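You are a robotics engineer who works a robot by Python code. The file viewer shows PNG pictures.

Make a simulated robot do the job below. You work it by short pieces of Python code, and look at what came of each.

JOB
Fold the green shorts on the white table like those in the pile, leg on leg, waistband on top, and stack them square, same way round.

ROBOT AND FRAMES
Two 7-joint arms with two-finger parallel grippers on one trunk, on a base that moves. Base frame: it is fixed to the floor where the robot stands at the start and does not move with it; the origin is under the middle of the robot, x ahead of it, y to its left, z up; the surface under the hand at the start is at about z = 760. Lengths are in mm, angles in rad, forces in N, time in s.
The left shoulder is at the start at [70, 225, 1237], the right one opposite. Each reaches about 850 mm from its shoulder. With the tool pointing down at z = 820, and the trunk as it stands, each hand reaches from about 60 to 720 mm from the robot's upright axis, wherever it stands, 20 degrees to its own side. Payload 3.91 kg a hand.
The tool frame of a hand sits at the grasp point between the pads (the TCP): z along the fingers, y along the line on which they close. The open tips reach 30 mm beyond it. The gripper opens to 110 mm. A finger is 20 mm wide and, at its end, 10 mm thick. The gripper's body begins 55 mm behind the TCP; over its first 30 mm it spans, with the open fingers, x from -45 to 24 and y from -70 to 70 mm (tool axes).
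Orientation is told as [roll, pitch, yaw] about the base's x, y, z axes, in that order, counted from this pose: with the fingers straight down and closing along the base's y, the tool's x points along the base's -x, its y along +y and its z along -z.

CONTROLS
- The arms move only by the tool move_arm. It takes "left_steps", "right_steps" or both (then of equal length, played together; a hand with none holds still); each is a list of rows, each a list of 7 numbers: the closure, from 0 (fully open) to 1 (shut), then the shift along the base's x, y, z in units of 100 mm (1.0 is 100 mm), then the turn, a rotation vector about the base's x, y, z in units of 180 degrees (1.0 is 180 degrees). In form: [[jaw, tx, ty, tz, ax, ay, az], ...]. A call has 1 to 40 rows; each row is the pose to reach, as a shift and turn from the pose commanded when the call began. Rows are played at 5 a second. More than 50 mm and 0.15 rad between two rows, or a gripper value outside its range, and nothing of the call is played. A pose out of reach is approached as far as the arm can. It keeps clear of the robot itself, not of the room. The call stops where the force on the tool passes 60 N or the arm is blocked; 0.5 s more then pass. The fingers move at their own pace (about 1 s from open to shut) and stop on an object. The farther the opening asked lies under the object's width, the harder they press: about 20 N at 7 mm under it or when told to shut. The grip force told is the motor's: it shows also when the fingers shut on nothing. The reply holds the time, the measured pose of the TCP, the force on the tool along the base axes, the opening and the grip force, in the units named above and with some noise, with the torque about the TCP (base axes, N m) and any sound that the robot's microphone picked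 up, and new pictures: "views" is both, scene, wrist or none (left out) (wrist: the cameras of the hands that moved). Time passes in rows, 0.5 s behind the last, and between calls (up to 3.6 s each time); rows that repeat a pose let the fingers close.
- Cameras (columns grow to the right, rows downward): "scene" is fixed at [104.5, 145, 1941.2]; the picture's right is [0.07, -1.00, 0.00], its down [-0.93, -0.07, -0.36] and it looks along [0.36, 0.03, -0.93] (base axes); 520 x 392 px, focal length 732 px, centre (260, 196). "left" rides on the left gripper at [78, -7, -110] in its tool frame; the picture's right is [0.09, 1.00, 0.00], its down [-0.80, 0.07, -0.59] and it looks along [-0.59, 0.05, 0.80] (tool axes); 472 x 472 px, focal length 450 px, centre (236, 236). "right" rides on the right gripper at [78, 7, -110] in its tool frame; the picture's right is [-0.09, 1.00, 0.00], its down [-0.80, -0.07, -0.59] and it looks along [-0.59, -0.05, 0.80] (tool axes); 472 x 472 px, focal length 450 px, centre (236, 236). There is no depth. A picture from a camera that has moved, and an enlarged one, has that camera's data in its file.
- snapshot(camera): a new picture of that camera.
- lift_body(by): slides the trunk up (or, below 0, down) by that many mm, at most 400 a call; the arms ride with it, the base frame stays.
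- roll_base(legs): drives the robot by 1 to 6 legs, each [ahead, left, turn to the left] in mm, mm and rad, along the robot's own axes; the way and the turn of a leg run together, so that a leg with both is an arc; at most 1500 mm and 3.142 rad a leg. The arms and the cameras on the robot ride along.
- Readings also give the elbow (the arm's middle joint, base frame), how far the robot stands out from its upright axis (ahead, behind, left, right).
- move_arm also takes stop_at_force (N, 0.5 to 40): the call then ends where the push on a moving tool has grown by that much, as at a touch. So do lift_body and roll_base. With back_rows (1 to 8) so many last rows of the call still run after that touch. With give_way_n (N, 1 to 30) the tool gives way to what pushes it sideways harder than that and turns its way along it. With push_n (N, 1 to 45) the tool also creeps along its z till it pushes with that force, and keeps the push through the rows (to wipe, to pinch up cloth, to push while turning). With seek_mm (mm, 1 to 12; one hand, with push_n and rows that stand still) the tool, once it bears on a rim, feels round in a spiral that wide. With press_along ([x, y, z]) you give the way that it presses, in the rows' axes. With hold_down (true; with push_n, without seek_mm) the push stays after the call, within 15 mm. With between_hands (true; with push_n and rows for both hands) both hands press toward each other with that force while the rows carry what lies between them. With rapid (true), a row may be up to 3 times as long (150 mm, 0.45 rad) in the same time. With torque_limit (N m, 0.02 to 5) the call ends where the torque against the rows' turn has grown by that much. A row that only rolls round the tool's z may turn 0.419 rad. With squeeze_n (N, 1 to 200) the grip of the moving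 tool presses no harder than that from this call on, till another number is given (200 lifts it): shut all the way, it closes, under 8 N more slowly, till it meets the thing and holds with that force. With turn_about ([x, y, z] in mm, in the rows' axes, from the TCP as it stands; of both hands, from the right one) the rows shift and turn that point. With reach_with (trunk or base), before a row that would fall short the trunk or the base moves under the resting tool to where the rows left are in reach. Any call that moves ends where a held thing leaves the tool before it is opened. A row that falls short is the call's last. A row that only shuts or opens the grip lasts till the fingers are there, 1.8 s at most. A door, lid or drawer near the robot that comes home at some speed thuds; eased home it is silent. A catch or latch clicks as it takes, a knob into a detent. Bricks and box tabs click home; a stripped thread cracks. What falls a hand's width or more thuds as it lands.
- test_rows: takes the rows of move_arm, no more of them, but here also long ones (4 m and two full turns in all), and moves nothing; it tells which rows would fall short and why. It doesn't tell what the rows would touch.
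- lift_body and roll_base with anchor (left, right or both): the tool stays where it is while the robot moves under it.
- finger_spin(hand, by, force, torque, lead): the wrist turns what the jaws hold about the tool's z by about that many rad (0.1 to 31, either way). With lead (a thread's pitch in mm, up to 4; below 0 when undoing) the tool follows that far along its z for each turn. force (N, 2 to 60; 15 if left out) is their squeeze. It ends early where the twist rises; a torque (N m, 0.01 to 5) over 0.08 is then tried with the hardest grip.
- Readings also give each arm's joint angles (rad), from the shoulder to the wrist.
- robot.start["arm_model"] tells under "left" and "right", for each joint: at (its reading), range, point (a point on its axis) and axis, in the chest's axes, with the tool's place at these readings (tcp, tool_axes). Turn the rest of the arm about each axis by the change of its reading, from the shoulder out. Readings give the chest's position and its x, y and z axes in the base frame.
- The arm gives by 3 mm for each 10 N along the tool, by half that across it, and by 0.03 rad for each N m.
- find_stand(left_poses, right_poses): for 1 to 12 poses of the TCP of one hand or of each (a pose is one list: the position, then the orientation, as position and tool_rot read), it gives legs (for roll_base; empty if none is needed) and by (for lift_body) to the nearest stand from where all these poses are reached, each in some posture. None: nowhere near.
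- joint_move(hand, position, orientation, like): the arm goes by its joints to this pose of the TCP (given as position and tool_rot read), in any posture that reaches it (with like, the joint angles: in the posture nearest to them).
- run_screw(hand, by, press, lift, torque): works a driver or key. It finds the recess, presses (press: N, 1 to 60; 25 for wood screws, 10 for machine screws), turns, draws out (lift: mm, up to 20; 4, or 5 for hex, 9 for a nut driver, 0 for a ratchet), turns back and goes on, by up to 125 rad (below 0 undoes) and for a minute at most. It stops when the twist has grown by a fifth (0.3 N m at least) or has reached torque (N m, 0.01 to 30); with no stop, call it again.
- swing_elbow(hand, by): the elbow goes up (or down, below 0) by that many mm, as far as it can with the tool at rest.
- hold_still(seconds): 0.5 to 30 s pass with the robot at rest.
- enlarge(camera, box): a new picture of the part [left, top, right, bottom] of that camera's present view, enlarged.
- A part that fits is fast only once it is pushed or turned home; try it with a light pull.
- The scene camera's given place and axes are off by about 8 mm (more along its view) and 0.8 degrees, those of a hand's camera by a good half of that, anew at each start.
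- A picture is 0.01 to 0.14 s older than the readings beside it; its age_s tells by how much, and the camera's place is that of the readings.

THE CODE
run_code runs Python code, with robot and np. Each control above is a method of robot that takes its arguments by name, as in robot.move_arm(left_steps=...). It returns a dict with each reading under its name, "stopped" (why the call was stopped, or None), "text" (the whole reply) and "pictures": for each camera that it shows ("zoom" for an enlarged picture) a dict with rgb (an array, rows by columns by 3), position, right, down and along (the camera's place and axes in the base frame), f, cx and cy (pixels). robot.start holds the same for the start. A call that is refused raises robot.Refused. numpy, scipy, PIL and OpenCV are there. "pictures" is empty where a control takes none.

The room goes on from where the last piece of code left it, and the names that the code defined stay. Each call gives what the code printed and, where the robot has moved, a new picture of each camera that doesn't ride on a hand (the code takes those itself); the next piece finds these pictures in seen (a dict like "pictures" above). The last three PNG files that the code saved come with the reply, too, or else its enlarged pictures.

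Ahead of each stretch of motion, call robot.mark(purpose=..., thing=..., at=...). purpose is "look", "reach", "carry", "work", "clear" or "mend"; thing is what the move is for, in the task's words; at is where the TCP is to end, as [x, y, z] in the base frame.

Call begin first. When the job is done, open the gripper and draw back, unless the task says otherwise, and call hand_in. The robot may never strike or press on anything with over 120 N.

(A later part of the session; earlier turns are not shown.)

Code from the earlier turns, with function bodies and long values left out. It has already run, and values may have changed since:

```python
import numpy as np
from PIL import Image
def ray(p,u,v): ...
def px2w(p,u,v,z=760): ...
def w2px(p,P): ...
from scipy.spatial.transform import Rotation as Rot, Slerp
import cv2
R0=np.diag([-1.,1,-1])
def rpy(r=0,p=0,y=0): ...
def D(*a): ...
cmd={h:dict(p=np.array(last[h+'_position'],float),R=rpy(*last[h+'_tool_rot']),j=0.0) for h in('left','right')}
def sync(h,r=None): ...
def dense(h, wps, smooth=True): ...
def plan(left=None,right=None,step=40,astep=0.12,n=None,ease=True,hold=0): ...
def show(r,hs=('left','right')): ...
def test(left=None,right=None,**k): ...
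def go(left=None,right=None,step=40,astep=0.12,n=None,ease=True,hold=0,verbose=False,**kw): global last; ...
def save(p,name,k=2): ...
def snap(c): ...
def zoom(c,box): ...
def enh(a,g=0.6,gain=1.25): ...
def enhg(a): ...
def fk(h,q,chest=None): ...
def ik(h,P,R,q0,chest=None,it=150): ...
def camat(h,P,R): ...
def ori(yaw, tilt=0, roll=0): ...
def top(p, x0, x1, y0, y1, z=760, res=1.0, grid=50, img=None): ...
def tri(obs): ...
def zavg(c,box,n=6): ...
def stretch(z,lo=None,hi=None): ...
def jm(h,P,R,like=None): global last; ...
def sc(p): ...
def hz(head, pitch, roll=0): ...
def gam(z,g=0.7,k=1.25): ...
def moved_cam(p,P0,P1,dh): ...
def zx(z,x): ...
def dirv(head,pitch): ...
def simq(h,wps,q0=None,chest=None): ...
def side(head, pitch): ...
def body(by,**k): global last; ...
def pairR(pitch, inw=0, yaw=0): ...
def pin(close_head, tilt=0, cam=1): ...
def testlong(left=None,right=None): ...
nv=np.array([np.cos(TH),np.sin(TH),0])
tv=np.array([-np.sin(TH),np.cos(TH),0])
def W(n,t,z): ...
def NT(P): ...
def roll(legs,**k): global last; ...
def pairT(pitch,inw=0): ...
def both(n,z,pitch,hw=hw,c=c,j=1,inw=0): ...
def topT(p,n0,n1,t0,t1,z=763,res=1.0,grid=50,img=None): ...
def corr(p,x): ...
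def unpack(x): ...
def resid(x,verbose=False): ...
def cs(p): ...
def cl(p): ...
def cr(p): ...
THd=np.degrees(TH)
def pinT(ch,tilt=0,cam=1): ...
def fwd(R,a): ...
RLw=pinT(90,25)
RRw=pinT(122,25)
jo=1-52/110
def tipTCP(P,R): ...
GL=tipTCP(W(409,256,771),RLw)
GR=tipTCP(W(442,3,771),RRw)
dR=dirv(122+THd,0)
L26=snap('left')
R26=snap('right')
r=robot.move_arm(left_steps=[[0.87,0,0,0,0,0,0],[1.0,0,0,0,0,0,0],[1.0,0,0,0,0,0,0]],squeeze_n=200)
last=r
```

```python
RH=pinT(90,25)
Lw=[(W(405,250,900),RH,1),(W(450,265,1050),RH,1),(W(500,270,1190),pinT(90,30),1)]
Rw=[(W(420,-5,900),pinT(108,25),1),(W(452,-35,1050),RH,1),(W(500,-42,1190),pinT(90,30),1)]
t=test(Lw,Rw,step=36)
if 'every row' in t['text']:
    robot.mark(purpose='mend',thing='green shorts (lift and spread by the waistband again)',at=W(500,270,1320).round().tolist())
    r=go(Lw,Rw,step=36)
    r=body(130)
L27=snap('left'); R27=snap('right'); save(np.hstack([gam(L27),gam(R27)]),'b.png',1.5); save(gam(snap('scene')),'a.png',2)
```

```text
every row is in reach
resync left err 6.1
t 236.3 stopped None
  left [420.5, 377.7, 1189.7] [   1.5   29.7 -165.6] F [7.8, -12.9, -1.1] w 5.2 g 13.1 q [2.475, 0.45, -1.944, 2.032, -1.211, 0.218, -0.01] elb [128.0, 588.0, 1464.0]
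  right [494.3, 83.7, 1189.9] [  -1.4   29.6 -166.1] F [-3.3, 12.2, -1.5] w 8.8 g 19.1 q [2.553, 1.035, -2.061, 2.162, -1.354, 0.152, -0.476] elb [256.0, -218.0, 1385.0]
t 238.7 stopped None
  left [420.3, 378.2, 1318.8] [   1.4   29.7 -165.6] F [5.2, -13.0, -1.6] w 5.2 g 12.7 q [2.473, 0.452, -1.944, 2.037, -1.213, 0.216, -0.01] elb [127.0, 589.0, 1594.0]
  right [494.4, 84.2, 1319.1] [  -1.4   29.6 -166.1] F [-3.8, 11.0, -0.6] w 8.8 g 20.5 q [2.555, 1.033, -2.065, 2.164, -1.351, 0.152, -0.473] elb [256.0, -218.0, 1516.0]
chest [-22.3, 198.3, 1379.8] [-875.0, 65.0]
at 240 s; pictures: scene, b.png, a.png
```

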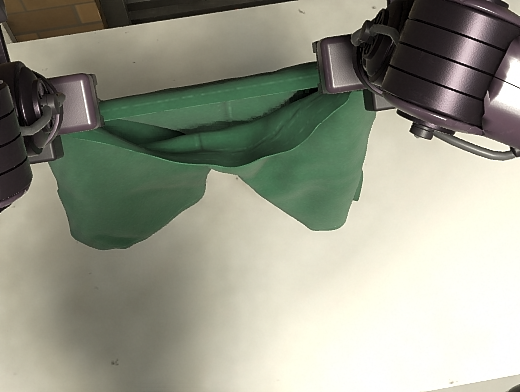

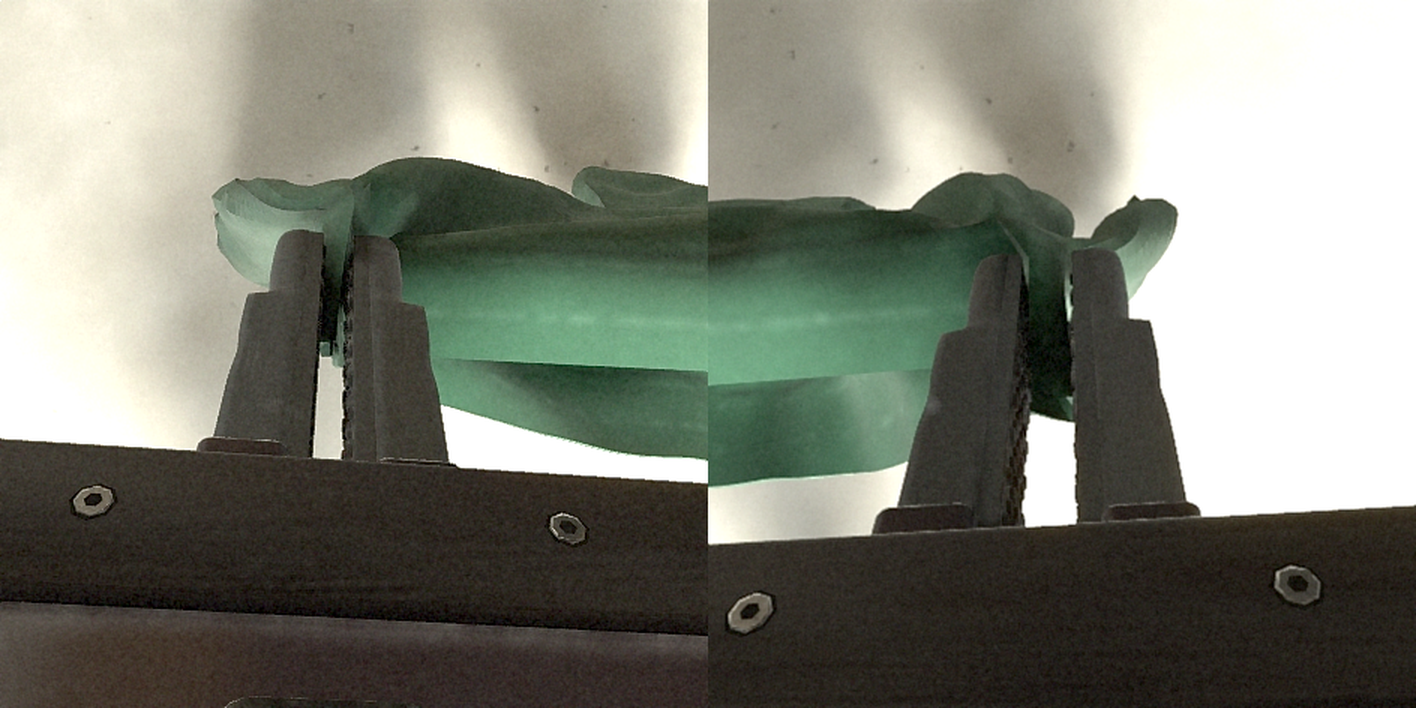

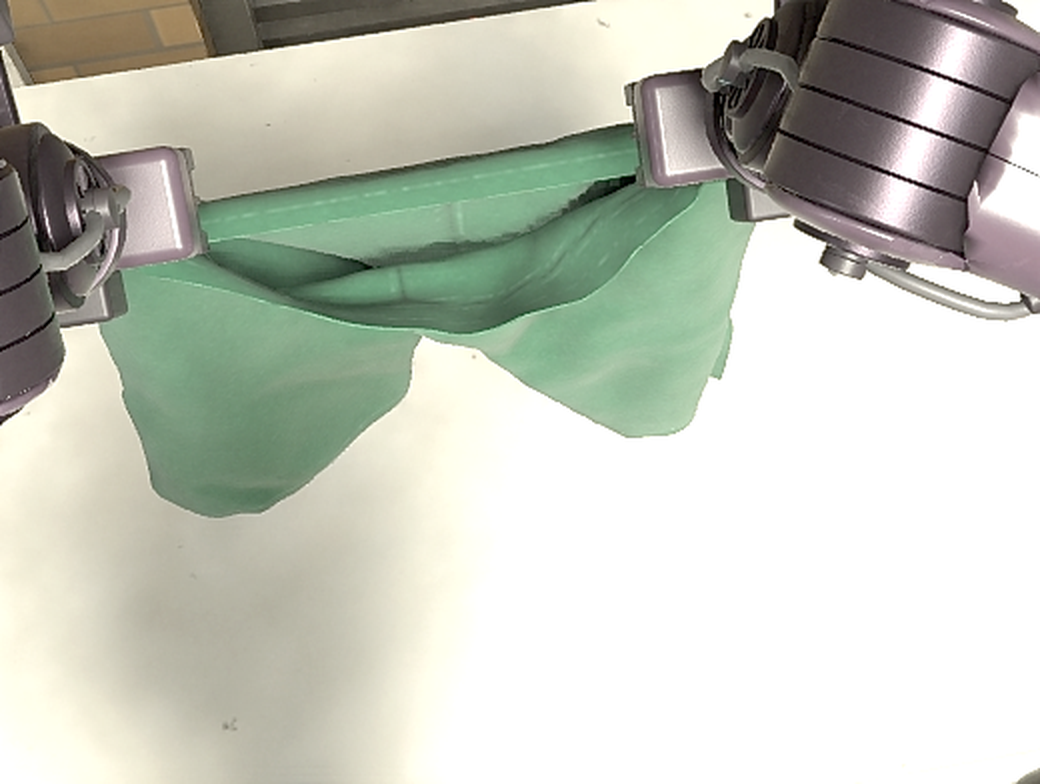

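```python
r=go([(cmd['left']['p']-tv*5,None,1)],[(cmd['right']['p']+tv*4,None,1)],n=2,ease=False)
print(NT(r['left_position']),NT(r['right_position']))
cz=last['chest position'][2]; rb=NT([*last['robot x, y, heading'][:2],0]); print(rb,cz)
rn,rt=-40,-120; dn,dt=rb[0]-rn,rb[1]-rt
c=60; hw=148
path=[(500,1319,30,52),(700,1300,40,0),(690,1255,38,0),(590,1150,32,0),(450,1015,26,0),(330,900,22,0),(250,835,18,0),(192,797,15,0)]
testlong([(W(n+dn,c+hw+o+dt,z),pinT(90,a)) for n,z,a,o in path],[(W(n+dn,c-hw+o+dt,z),pinT(90,a)) for n,z,a,o in path])
```

```text
t 245.0 stopped None
  left [420.8, 375.7, 1319.2] [   1.    29.7 -165.6] F [3.6, -8.2, -2.1] w 4.9 g 12.8 q [2.471, 0.436, -1.939, 2.026, -1.22, 0.22, -0.003] elb [130.0, 585.0, 1595.0]
  right [493.6, 85.8, 1319.3] [  -1.    29.6 -166.1] F [-2.4, 6.8, -0.3] w 8.6 g 19.3 q [2.553, 1.021, -2.061, 2.164, -1.356, 0.15, -0.461] elb [257.0, -215.0, 1518.0]
[ 499.65  261.87 1319.2 ] [ 499.63  -37.03 1319.3 ]
[ 20.45 198.81   0.  ] 1379.8
every row is in reach
at 245 s; pictures: scene
```

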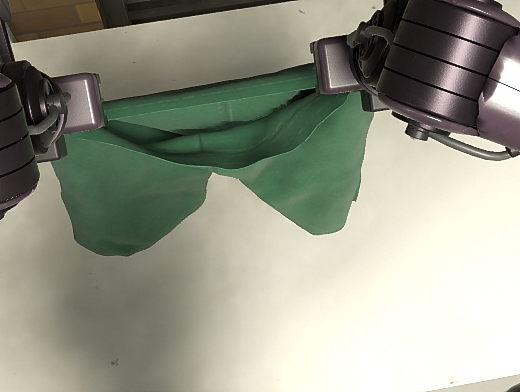

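```python
robot.mark(purpose='mend',thing='green shorts (lay them flat again)',at=W(700,205,1300).round().tolist())
r=go([(cmd['left']['p']-tv*6,None,1)],[(cmd['right']['p']+tv*4,None,1)],n=2,ease=False)
r=roll([[-62,-319,0]],anchor='both')
print(NT(r['left_position']),NT(r['right_position']))
hw=145
Lw=[(W(705,c+hw,1300),pinT(90,40),1)]; Rw=[(W(705,c-hw,1300),pinT(90,40),1)]
t=test(Lw,Rw,step=25)
if 'every row' in t['text']: r=go(Lw,Rw,step=25)
L27=snap('left'); R27=snap('right'); save(np.hstack([gam(L27),gam(R27)]),'b.png',1.5); save(gam(snap('scene')),'a.png',2)
```

```text
t 246.5 stopped None
  left [422.2, 371.6, 1318.4] [   0.5   29.7 -165.6] F [3.1, -3.2, -2.5] w 4.7 g 12.4 q [2.468, 0.415, -1.936, 2.014, -1.227, 0.222, 0.005] elb [134.0, 579.0, 1596.0]
  right [493.5, 88.0, 1318.8] [  -0.5   29.6 -165.9] F [-0.6, 2.5, 0.0] w 8.5 g 18.9 q [2.548, 1.007, -2.058, 2.164, -1.356, 0.148, -0.454] elb [259.0, -212.0, 1520.0]
t 254.2 stopped None
  left [426.0, 359.6, 1316.9] [   0.2   29.7 -165.8] F [2.9, -1.7, -1.8] w 4.7 g 11.9 q [2.627, 1.148, -2.314, 1.805, -1.279, 0.148, -0.972] elb [17.0, 375.0, 1492.0]
  right [495.0, 76.3, 1317.9] [  -0.3   29.6 -166. ] F [-0.3, 0.2, -1.3] w 8.5 g 18.6 q [2.309, -0.068, -1.897, 1.428, -1.257, 0.264, -0.066] elb [325.0, -247.0, 1576.0]
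robot [-4.8, -136.3, 0.248] [ -37.86 -131.02    0.  ] chest [-2.1, -133.9, 1380.1] [570.0, 260.0, 570.0, 280.0]
[ 500.77  244.99 1316.9 ] [ 498.67  -46.59 1317.9 ]
every row is in reach
t 258.3 stopped None
  left [633.9, 368.2, 1300.5] [  -0.3   39.9 -166.3] F [2.0, -1.1, -3.6] w 4.5 g 12.2 q [2.1, 0.672, -2.131, 1.121, -0.906, 0.145, -1.038] elb [175.0, 318.0, 1495.0]
  right [706.7, 91.0, 1300.0] [   0.    40.  -165.8] F [-0.8, 1.4, -1.2] w 8.5 g 19.0 q [1.97, -0.297, -2.175, 0.543, -1.042, 0.257, -0.569] elb [347.0, -175.0, 1480.0]
at 260 s; pictures: scene, b.png, a.png
```

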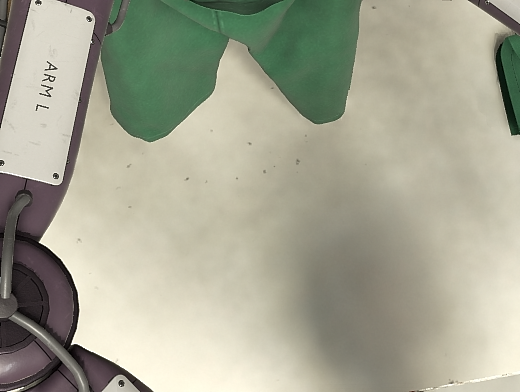

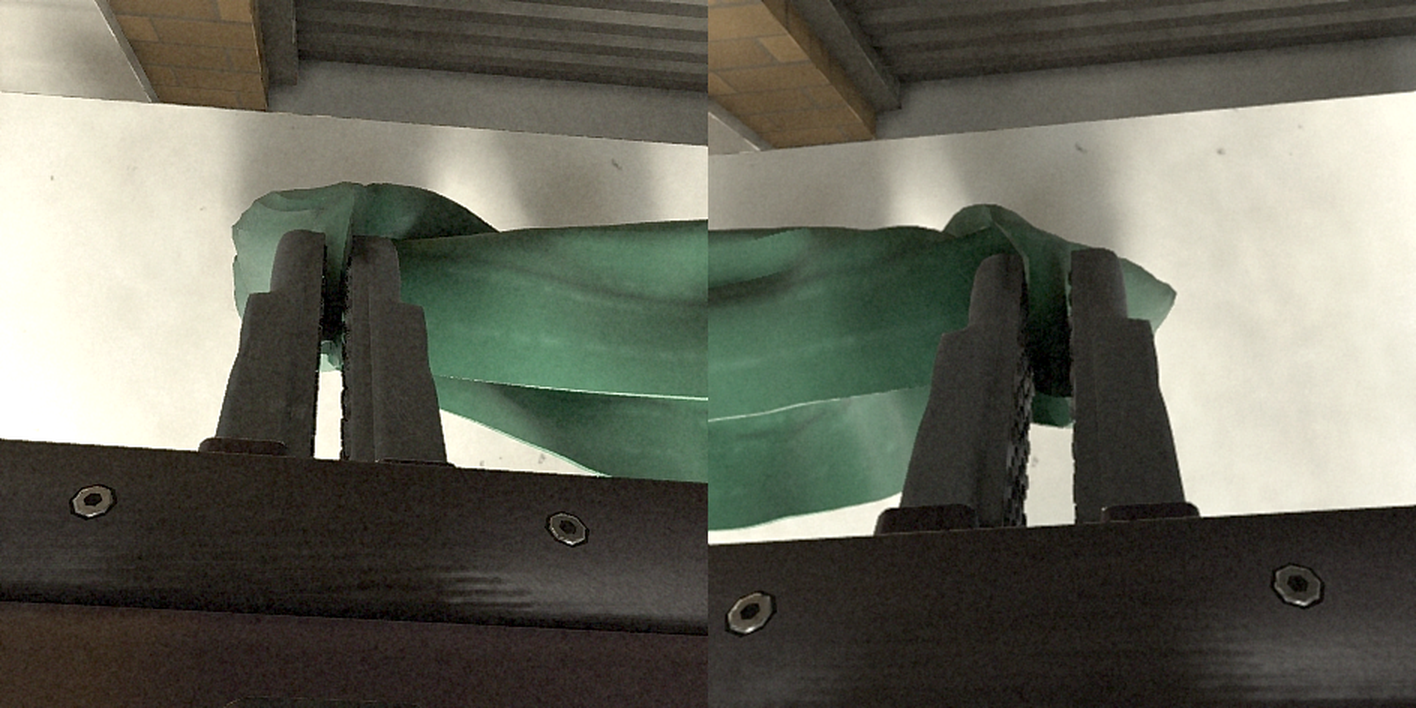

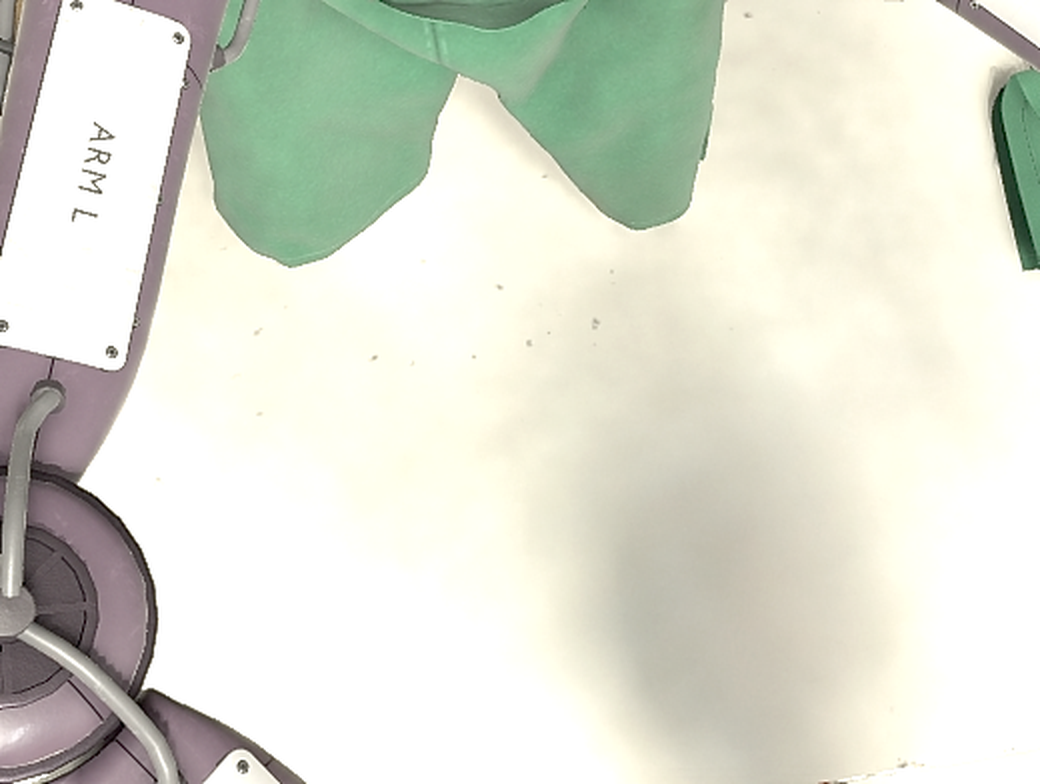

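```python
path=[(690,1255,38),(585,1160,33),(445,1025,27),(325,905,23),(248,838,20),(196,799,18)]
Lw=[(W(n,c+hw+1,z),pinT(90,a),1) for n,z,a in path]; Rw=[(W(n,c-hw-1,z),pinT(90,a),1) for n,z,a in path]
t=test(Lw,Rw,step=34)
if 'every row' in t['text']:
    robot.mark(purpose='mend',thing='green shorts (lay them flat again)',at=W(196,206,799).round().tolist())
    r=go(Lw,Rw,step=34)
S28=snap('scene'); save(topT(cs(S28),180,780,-320,420,z=765,res=0.7,img=gam(S28)),'a.png',1)
L28=snap('left'); R28=snap('right'); save(np.hstack([gam(L28),gam(R28)]),'b.png',1.5)
```

```text
every row is in reach
t 269.9 stopped None
  left [139.2, 245.1, 799.6] [  -0.1   18.2 -166. ] F [2.6, -1.4, -0.2] w 4.3 g 19.9 q [0.766, 1.26, -2.187, 1.869, 0.173, -0.576, -1.487] elb [2.0, 385.0, 1295.0]
  right [210.6, -37.1, 799.0] [   0.    18.2 -166. ] F [-1.1, 0.6, 0.3] w 8.5 g 18.9 q [0.932, -0.098, -2.227, 1.489, -0.956, -0.908, 0.054] elb [330.0, -240.0, 1194.0]
at 270 s; pictures: scene, a.png, b.png
```

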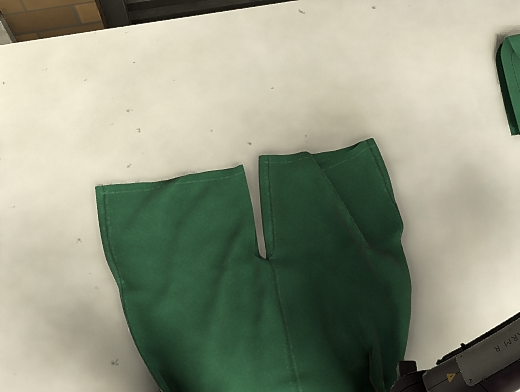

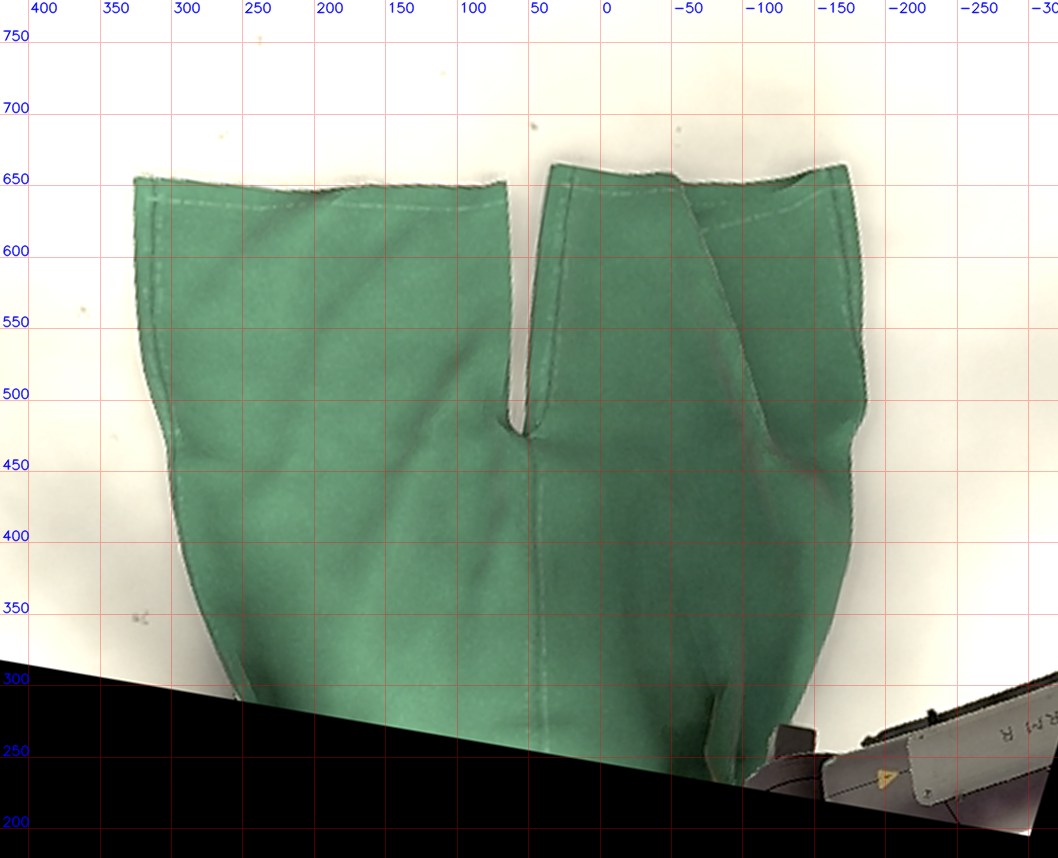

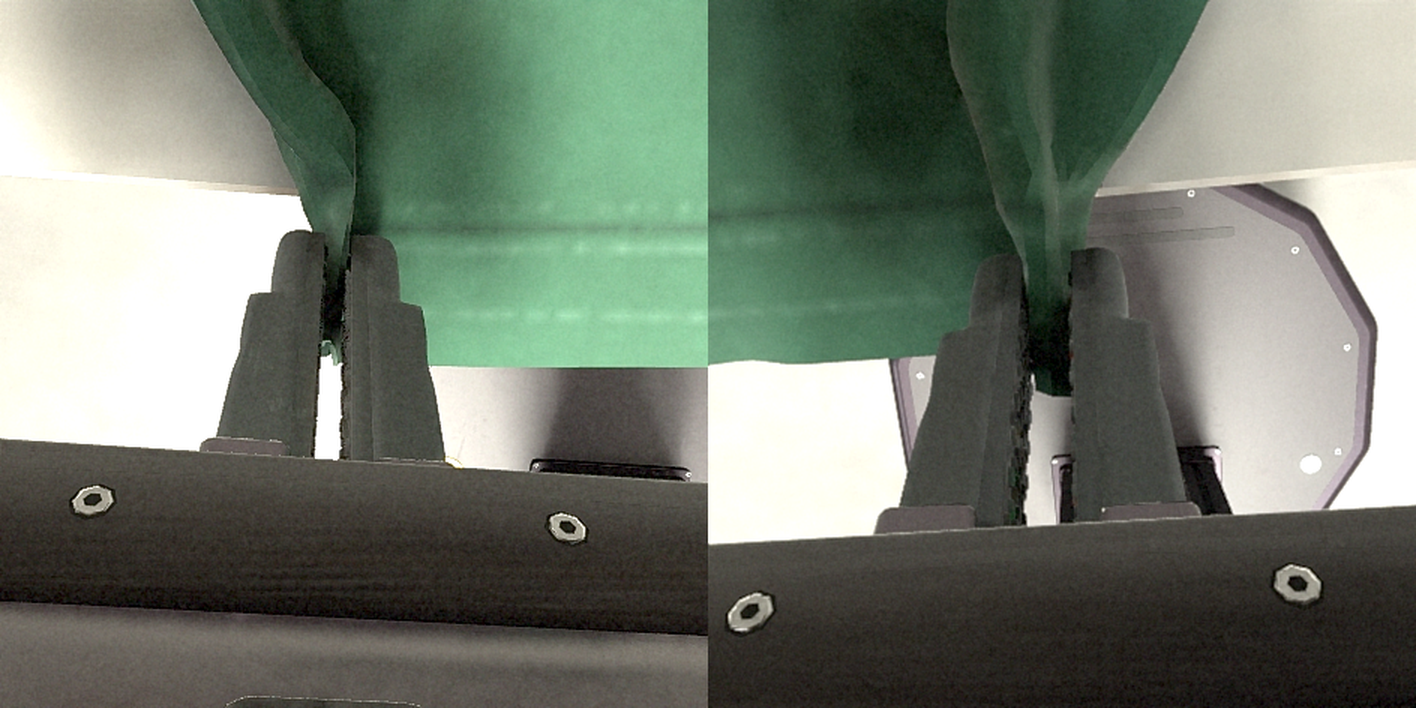

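```python
robot.mark(purpose='mend',thing='waistband corners of the green shorts',at=W(175,240,880).round().tolist())
r=go([(None,None,0.75)],[(None,None,0.75)],n=1)
Lw=[(W(196,c+hw+22,805),pinT(90,18),0.35),(W(185,c+hw+35,880),pinT(90,18),0.35)]
Rw=[(W(196,c-hw-22,805),pinT(90,18),0.35),(W(185,c-hw-35,880),pinT(90,18),0.35)]
r=go(Lw,Rw,step=20)
S29=snap('scene'); save(topT(cs(S29),180,780,-320,420,z=765,res=0.7,img=gam(S29)),'a.png',1)
L29=snap('left'); R29=snap('right'); save(np.hstack([gam(L29),gam(R29)]),'b.png',1.5)
save(np.hstack([topT(cl(L29),140,300,140,320,z=765,res=0.3,grid=20,img=gam(L29)),topT(cr(R29),140,300,-200,-20,z=765,res=0.3,grid=20,img=gam(R29))]),'c.png',1)
```

```text
t 271.4 stopped None
  left [140.1, 245.0, 799.8] [   0.    18.2 -165.9] F [2.3, -1.5, -0.9] w 27.3 g 0.0 q [0.768, 1.26, -2.183, 1.869, 0.166, -0.576, -1.485] elb [2.0, 385.0, 1296.0]
  right [211.3, -39.1, 798.6] [   0.    18.1 -166. ] F [-2.2, 0.1, 0.4] w 27.4 g 0.0 q [0.934, -0.093, -2.231, 1.494, -0.953, -0.908, 0.052] elb [331.0, -241.0, 1194.0]
t 273.2 stopped None
  left [121.0, 275.2, 880.7] [   0.   18. -166.] F [2.3, -1.0, -0.6] w 71.2 g 0.0 q [0.768, 1.621, -2.047, 2.124, 0.026, -0.508, -1.609] elb [-72.0, 387.0, 1372.0]
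  right [209.4, -74.7, 880.2] [   0.1   17.9 -166. ] F [-0.4, 1.7, 0.5] w 71.9 g 0.1 q [0.997, 0.042, -2.07, 1.829, -1.351, -0.986, 0.344] elb [355.0, -274.0, 1208.0]
at 273 s; pictures: scene, a.png, b.png, c.png
```

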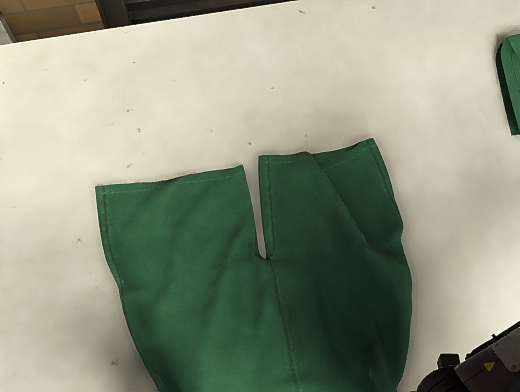

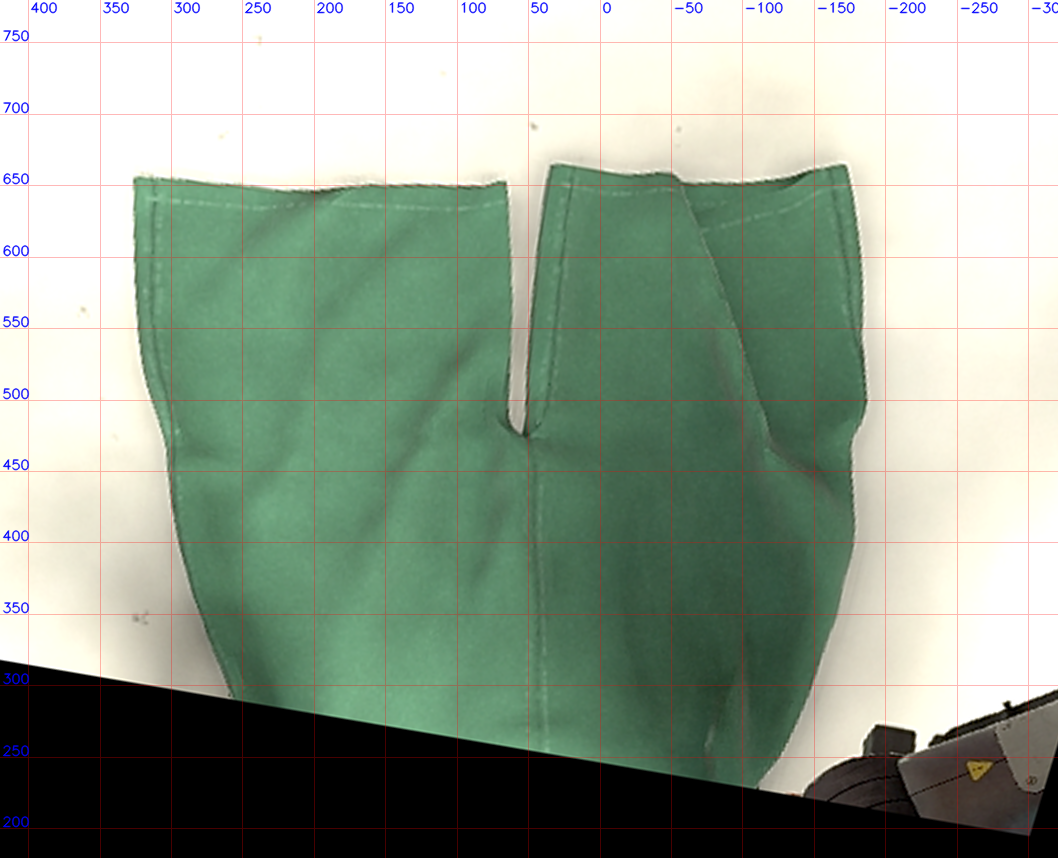

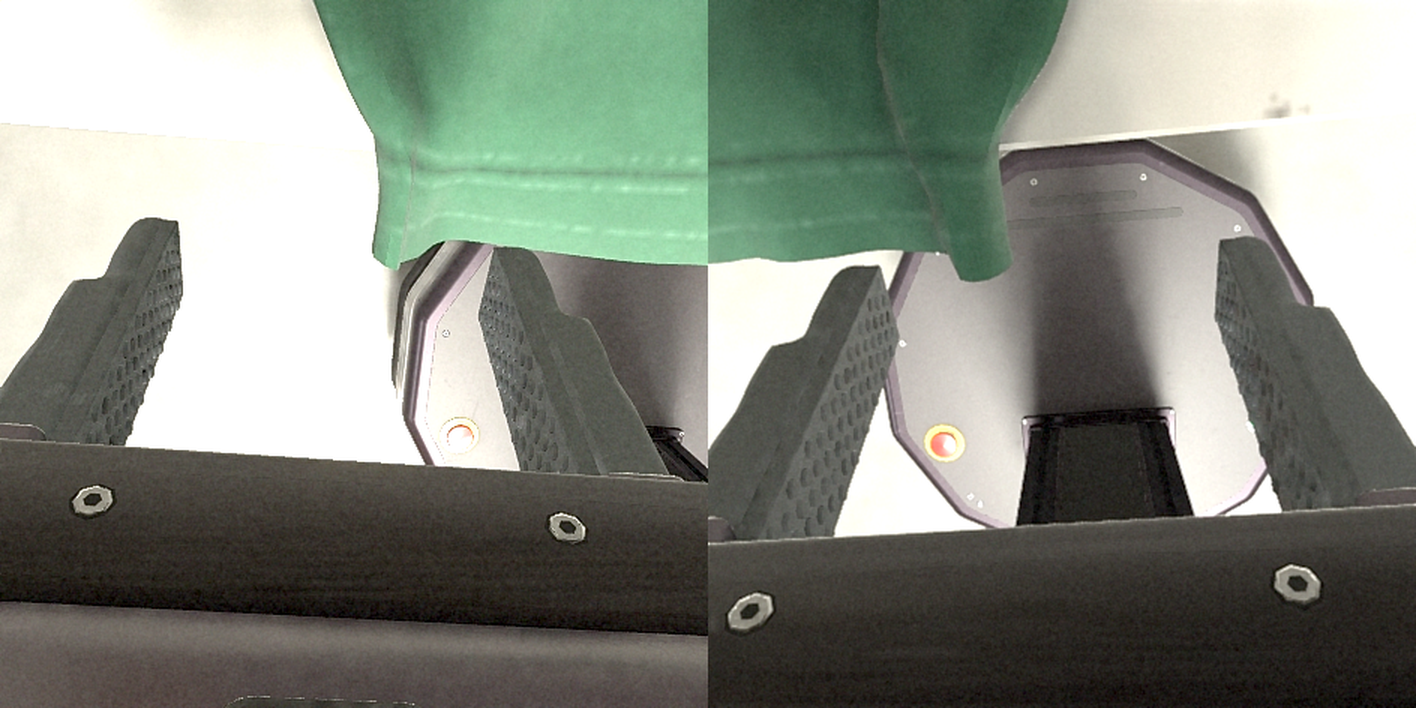

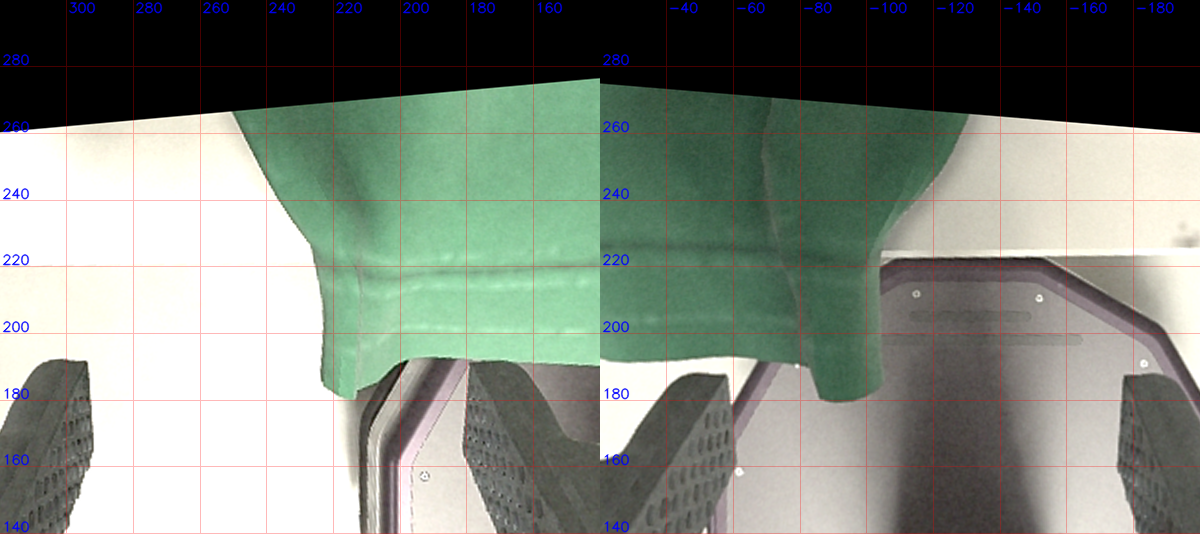

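```python
save(np.hstack([gam(zoom('left',[200,50,340,190])),gam(zoom('right',[100,60,240,200]))]),'a.png',1.5)
```

```text
at 273 s; pictures: a.png
```

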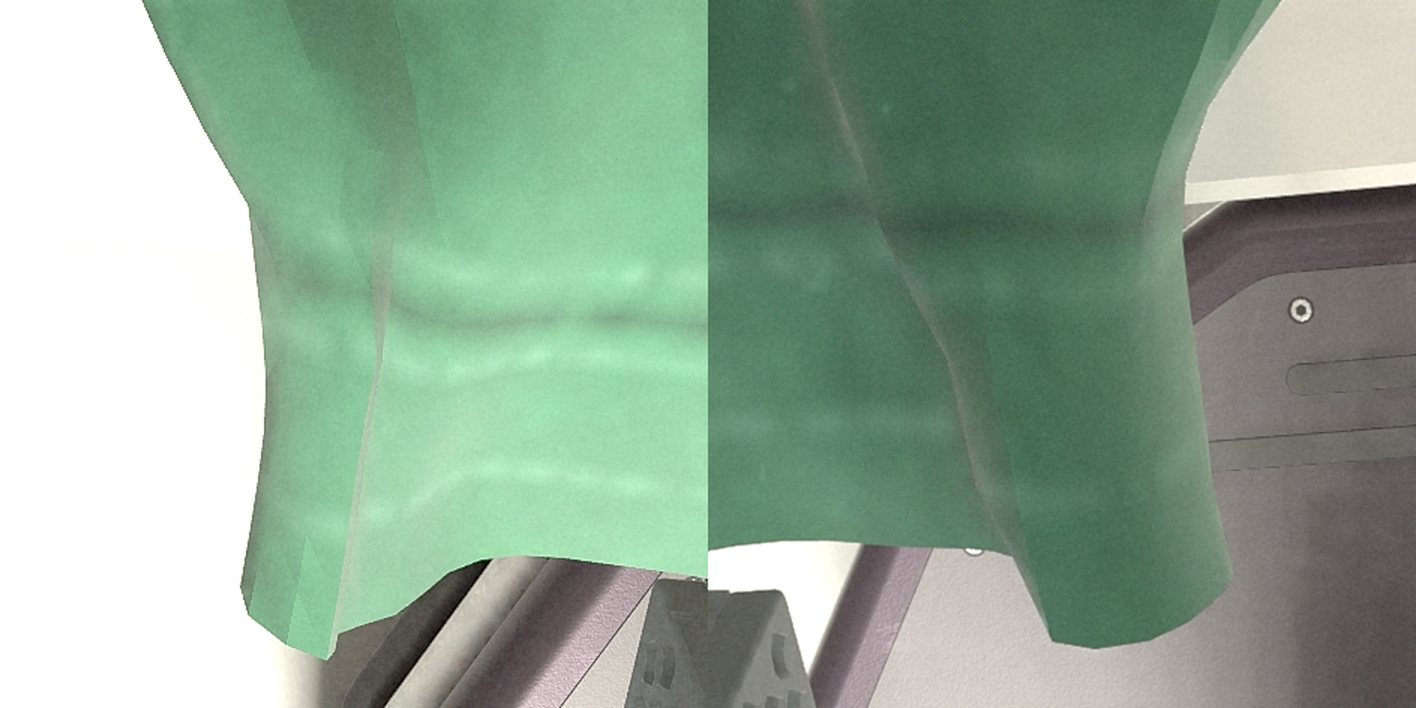

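```python
def flat(pitch,s,toe=0,roll=0):
    # fingers along +n pitched by 'pitch', toed in by 'toe'; camera on the outer side (s=+1 left hand, -1 right hand), raised by 'roll'
    z=dirv(THd-s*toe,pitch); x=dirv(THd-s*toe+s*90,0)
    up=np.cross(z,x)*s
    return zx(z,x*np.cos(D(roll))+up*np.sin(D(roll)))
print((flat(-20,1,0,45).as_matrix()@R0).T,(flat(-20,-1,0,45).as_matrix()@R0).T)
rb=NT([*last['robot x, y, heading'][:2],0]); print(rb)
rn,rt=-165,60; dn,dt=rb[0]-rn,rb[1]-rt
Lw=[(W(185+dn,240+dt,880),pinT(90,18)),(W(100+dn,225+dt,800),flat(-20,1,0,45)),(W(190+dn,218+dt,770),flat(-15,1,0,90)),(W(190+dn,218+dt,770),flat(-15,1,0,0)),(W(350+dn,245+dt,1300),flat(-40,1))]
Rw=[(W(185+dn,-120+dt,880),pinT(90,18)),(W(100+dn,-105+dt,800),flat(-20,-1,0,45)),(W(190+dn,-100+dt,770),flat(-15,-1,0,90)),(W(190+dn,-100+dt,770),flat(-15,-1,0,0)),(W(350+dn,-125+dt,1300),flat(-40,-1))]
testlong(Lw,Rw)
```

```text
[[ 0.06  0.74  0.66]
 [ 0.41 -0.63  0.66]
 [ 0.91  0.23 -0.34]] [[ 0.41 -0.63  0.66]
 [-0.06 -0.74 -0.66]
 [ 0.91  0.23 -0.34]]
[ -37.86 -131.02    0.  ]
every row is in reach
at 273 s; pictures: scene
```

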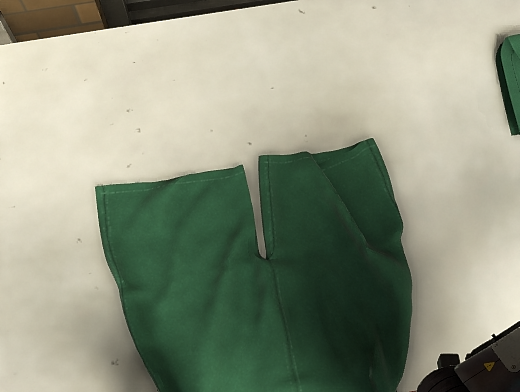

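```python
ps=snap('scene'); pl=snap('left'); pr=snap('right')
save(topT(cs(ps),150,800,-350,450,res=1.0),'s.png',1)
save(pl,'l.png',2); save(pr,'r.png',2)
```

```text
at 273 s; pictures: s.png, l.png, r.png
```

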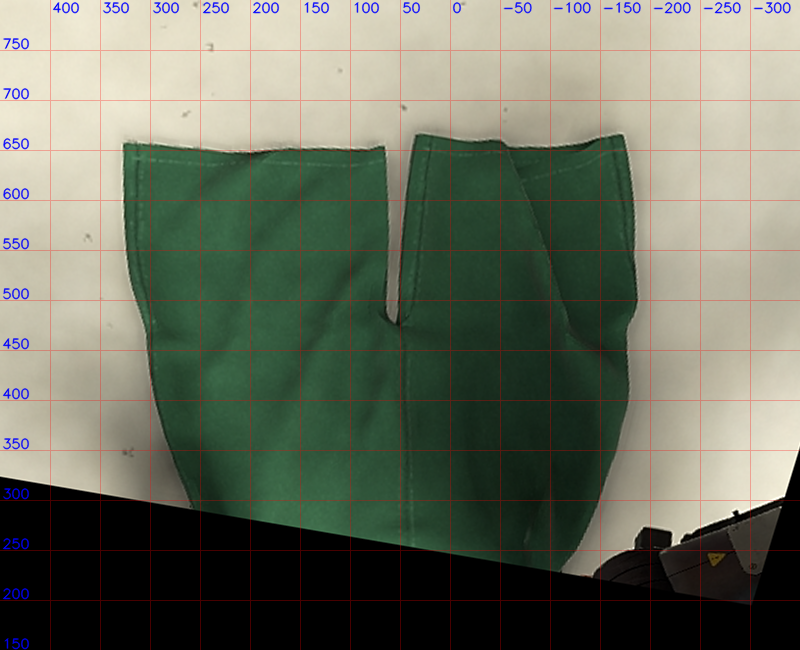

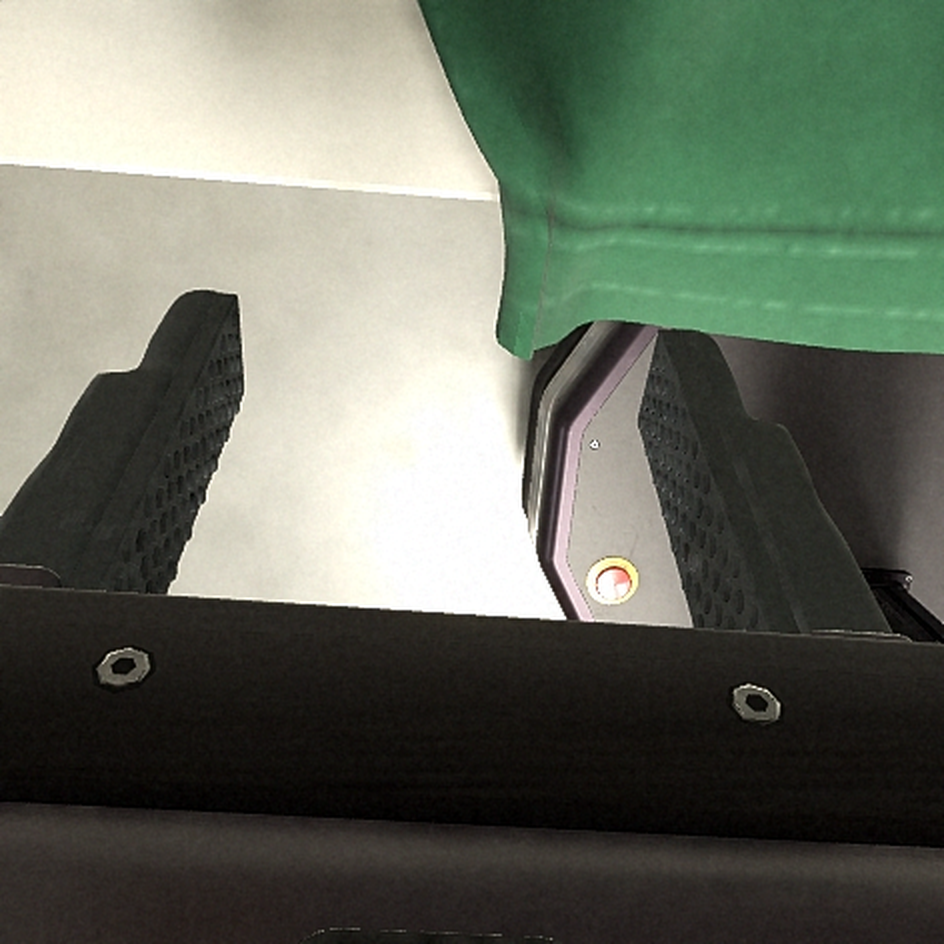

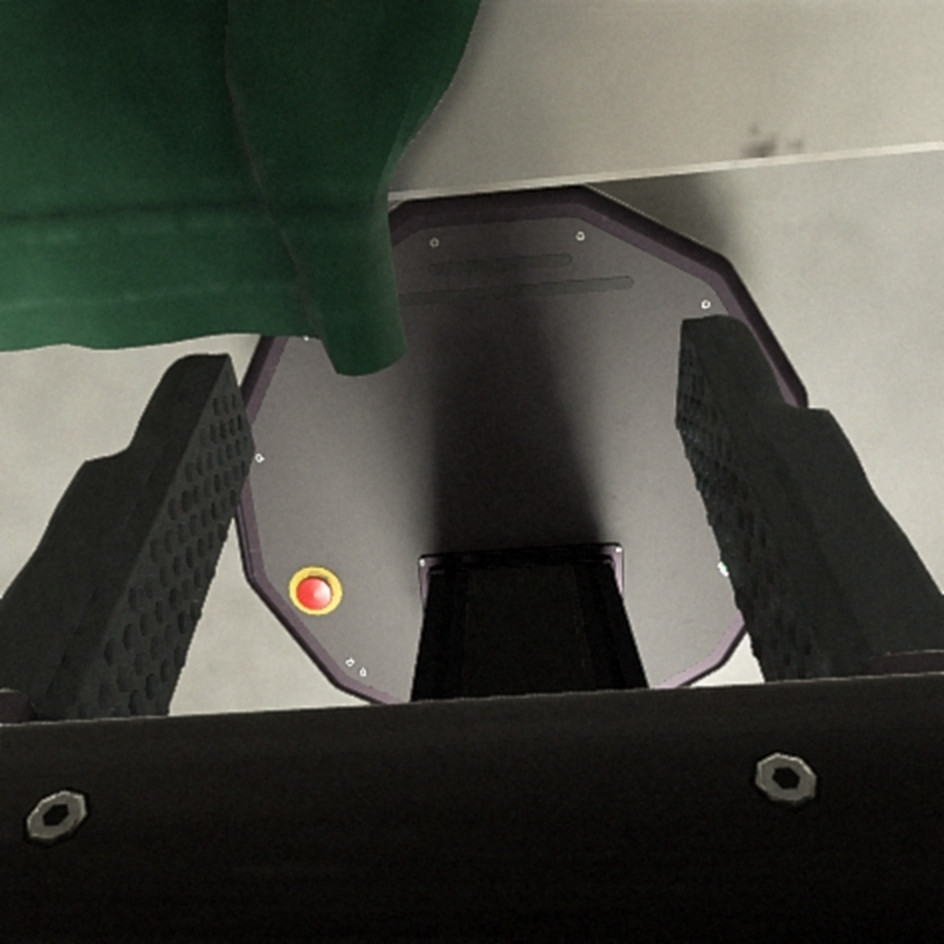

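```python
robot.mark(purpose="mend",thing="green shorts: stand back to take the waistband from its edge",at=W(100,225,800).tolist())
r=roll([[-127,191,0]],anchor='both')
RLp=flat(-20,1,0,45); RRp=flat(-20,-1,0,45)
L=[(W(130,235,860),None,0.4),(W(100,225,800),RLp,0.5)]
```

```text
t 278.1 stopped None
  left [122.1, 273.6, 880.7] [   0.2   18.1 -165.9] F [1.2, -0.3, 0.1] w 71.2 g 0.1 q [0.901, 0.948, -1.768, 1.986, -0.67, -0.859, -0.902] elb [-76.0, 510.0, 1259.0]
  right [209.1, -77.7, 880.0] [   0.1   17.9 -166.1] F [-1.8, 1.6, 1.1] w 71.9 g 0.0 q [1.47, 0.651, -2.473, 1.997, -0.518, -0.712, -0.473] elb [224.0, -295.0, 1340.0]
robot [-176.8, 14.2, 0.247] [-168.01   56.84    0.  ] chest [-171.8, 15.3, 1380.8] [410.0, 260.0, 530.0, 480.0]
at 278 s; pictures: scene
```

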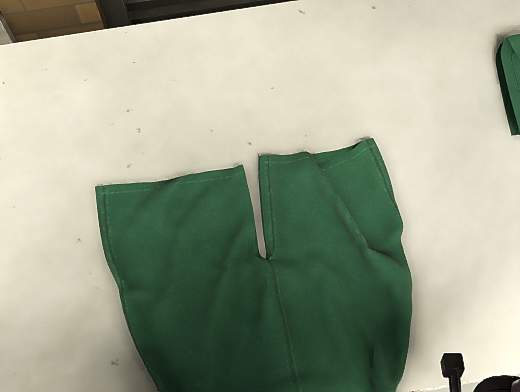

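```python
L=[(W(140,232,850),Slerp([0,1],Rot.concatenate([cmd['left']['R'],RLp]))(0.5),0.45),(W(105,225,800),RLp,0.5)]
Rr=[(W(140,-112,850),Slerp([0,1],Rot.concatenate([cmd['right']['R'],RRp]))(0.5),0.45),(W(105,-105,800),RRp,0.5)]
r=test(L,Rr)
```

```text
every row is in reach
at 278 s; pictures: scene
```

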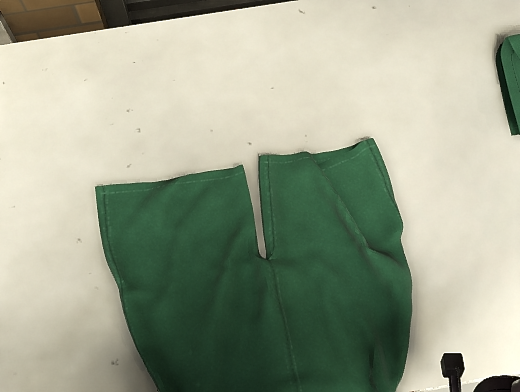

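```python
robot.mark(purpose="mend",thing="waistband of the green shorts, both ends",at=W(105,225,800).tolist())
r=go(L,Rr)
pl1=snap('left'); pr1=snap('right')
save(gam(pl1),'l.png',2); save(gam(pr1,0.6,1.3),'r.png',2)
```

```text
t 282.1 stopped None
  left [46.5, 244.2, 799.5] [ 62.6  41.8 -95. ] F [1.8, -3.4, -0.6] w 54.7 g 0.0 q [-0.005, 0.496, -1.742, 1.19, 1.457, -0.281, -1.442] elb [-197.0, 369.0, 1107.0]
  right [127.5, -76.0, 799.7] [-62.7  41.5 123. ] F [0.0, 1.6, -0.4] w 54.9 g 0.1 q [-0.003, 0.475, -1.742, 1.185, 1.459, -0.286, -1.452] elb [-28.0, -305.0, 1105.0]
at 282 s; pictures: scene, l.png, r.png
```

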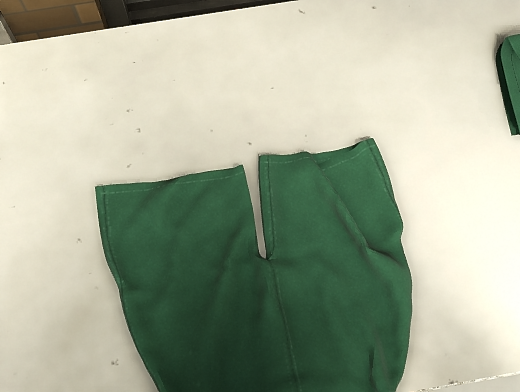

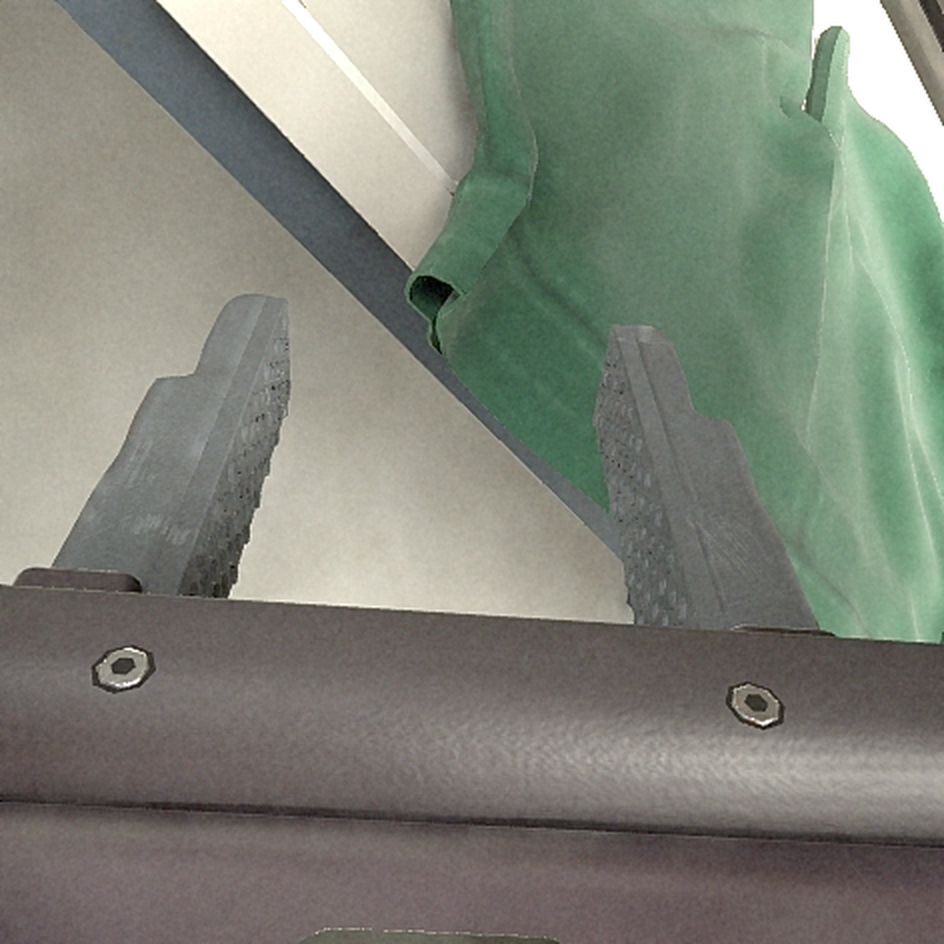

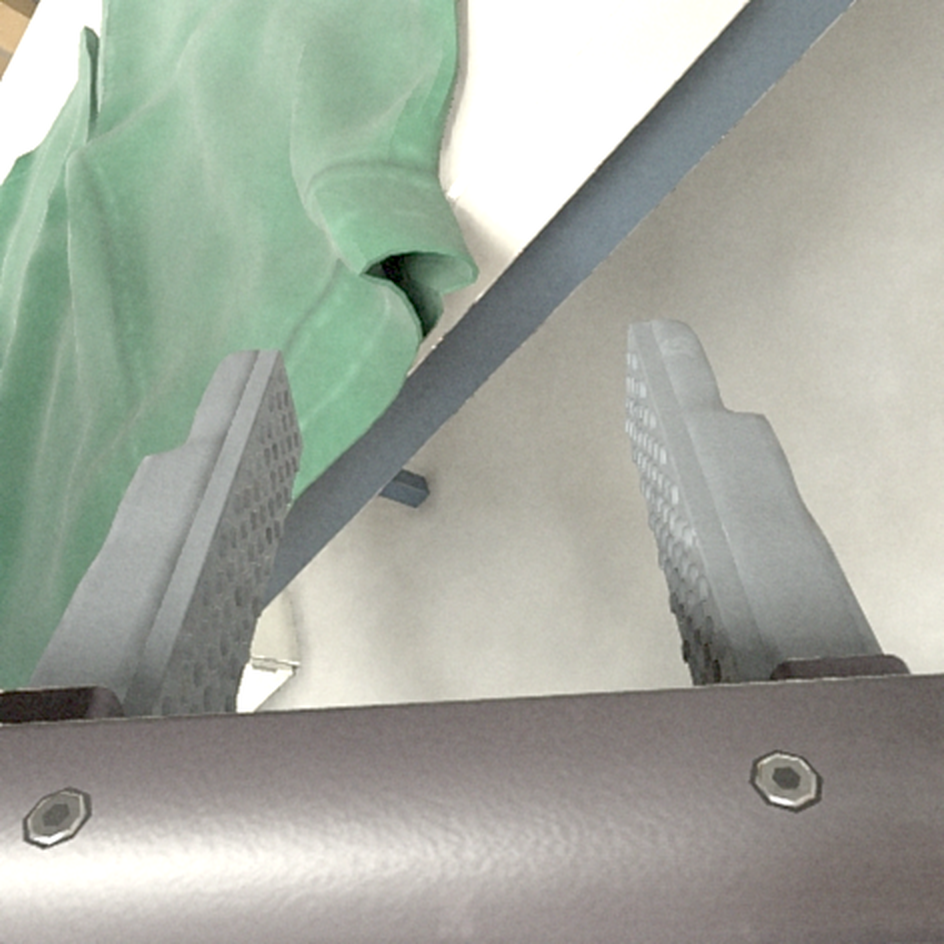

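```python
zl=zavg('left',[150,60,330,240]); zr=zavg('right',[120,50,300,230])
def frontT(p,n,t0,t1,z0,z1,res=0.2,grid=10,img=None):
    img=p['rgb'] if img is None else img
    ts=np.arange(t1,t0,-res); zs=np.arange(z1,z0,-res)
    T,Z=np.meshgrid(ts,zs)
    P=n*nv[None,None]+T[...,None]*tv+Z[...,None]*np.array([0,0,1.])
    d=P-np.array(p['position']); zz=d@np.array(p['along'])
    u=p['cx']+p['f']*(d@np.array(p['right']))/zz; v=p['cy']+p['f']*(d@np.array(p['down']))/zz
    o=cv2.remap(img,u.astype(np.float32),v.astype(np.float32),cv2.INTER_CUBIC)
    im=Image.fromarray(o); from PIL import ImageDraw
    dr=ImageDraw.Draw(im,'RGBA')
    for t in np.arange(np.ceil(t0/grid)*grid,t1,grid):
        x=(t1-t)/res; dr.line([(x,0),(x,o.shape[0])],fill=(255,0,0,70)); dr.text((x+2,2),str(int(t)),fill=(0,0,255))
    for z in np.arange(np.ceil(z0/grid)*grid,z1,grid):
        y=(z1-z)/res; dr.line([(0,y),(o.shape[1],y)],fill=(255,0,0,70)); dr.text((2,y+2),str(int(z)),fill=(0,0,255))
    return np.array(im)
a=frontT(cl(zl),186,140,260,720,830,res=0.15,img=gam(zl,0.65,1.2))
b=frontT(cr(zr),186,-140,-20,720,830,res=0.15,img=gam(zr,0.7,1.1))
save(a,'a.png',1); save(b,'b.png',1)
```

```text
at 282 s; pictures: a.png, b.png
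```

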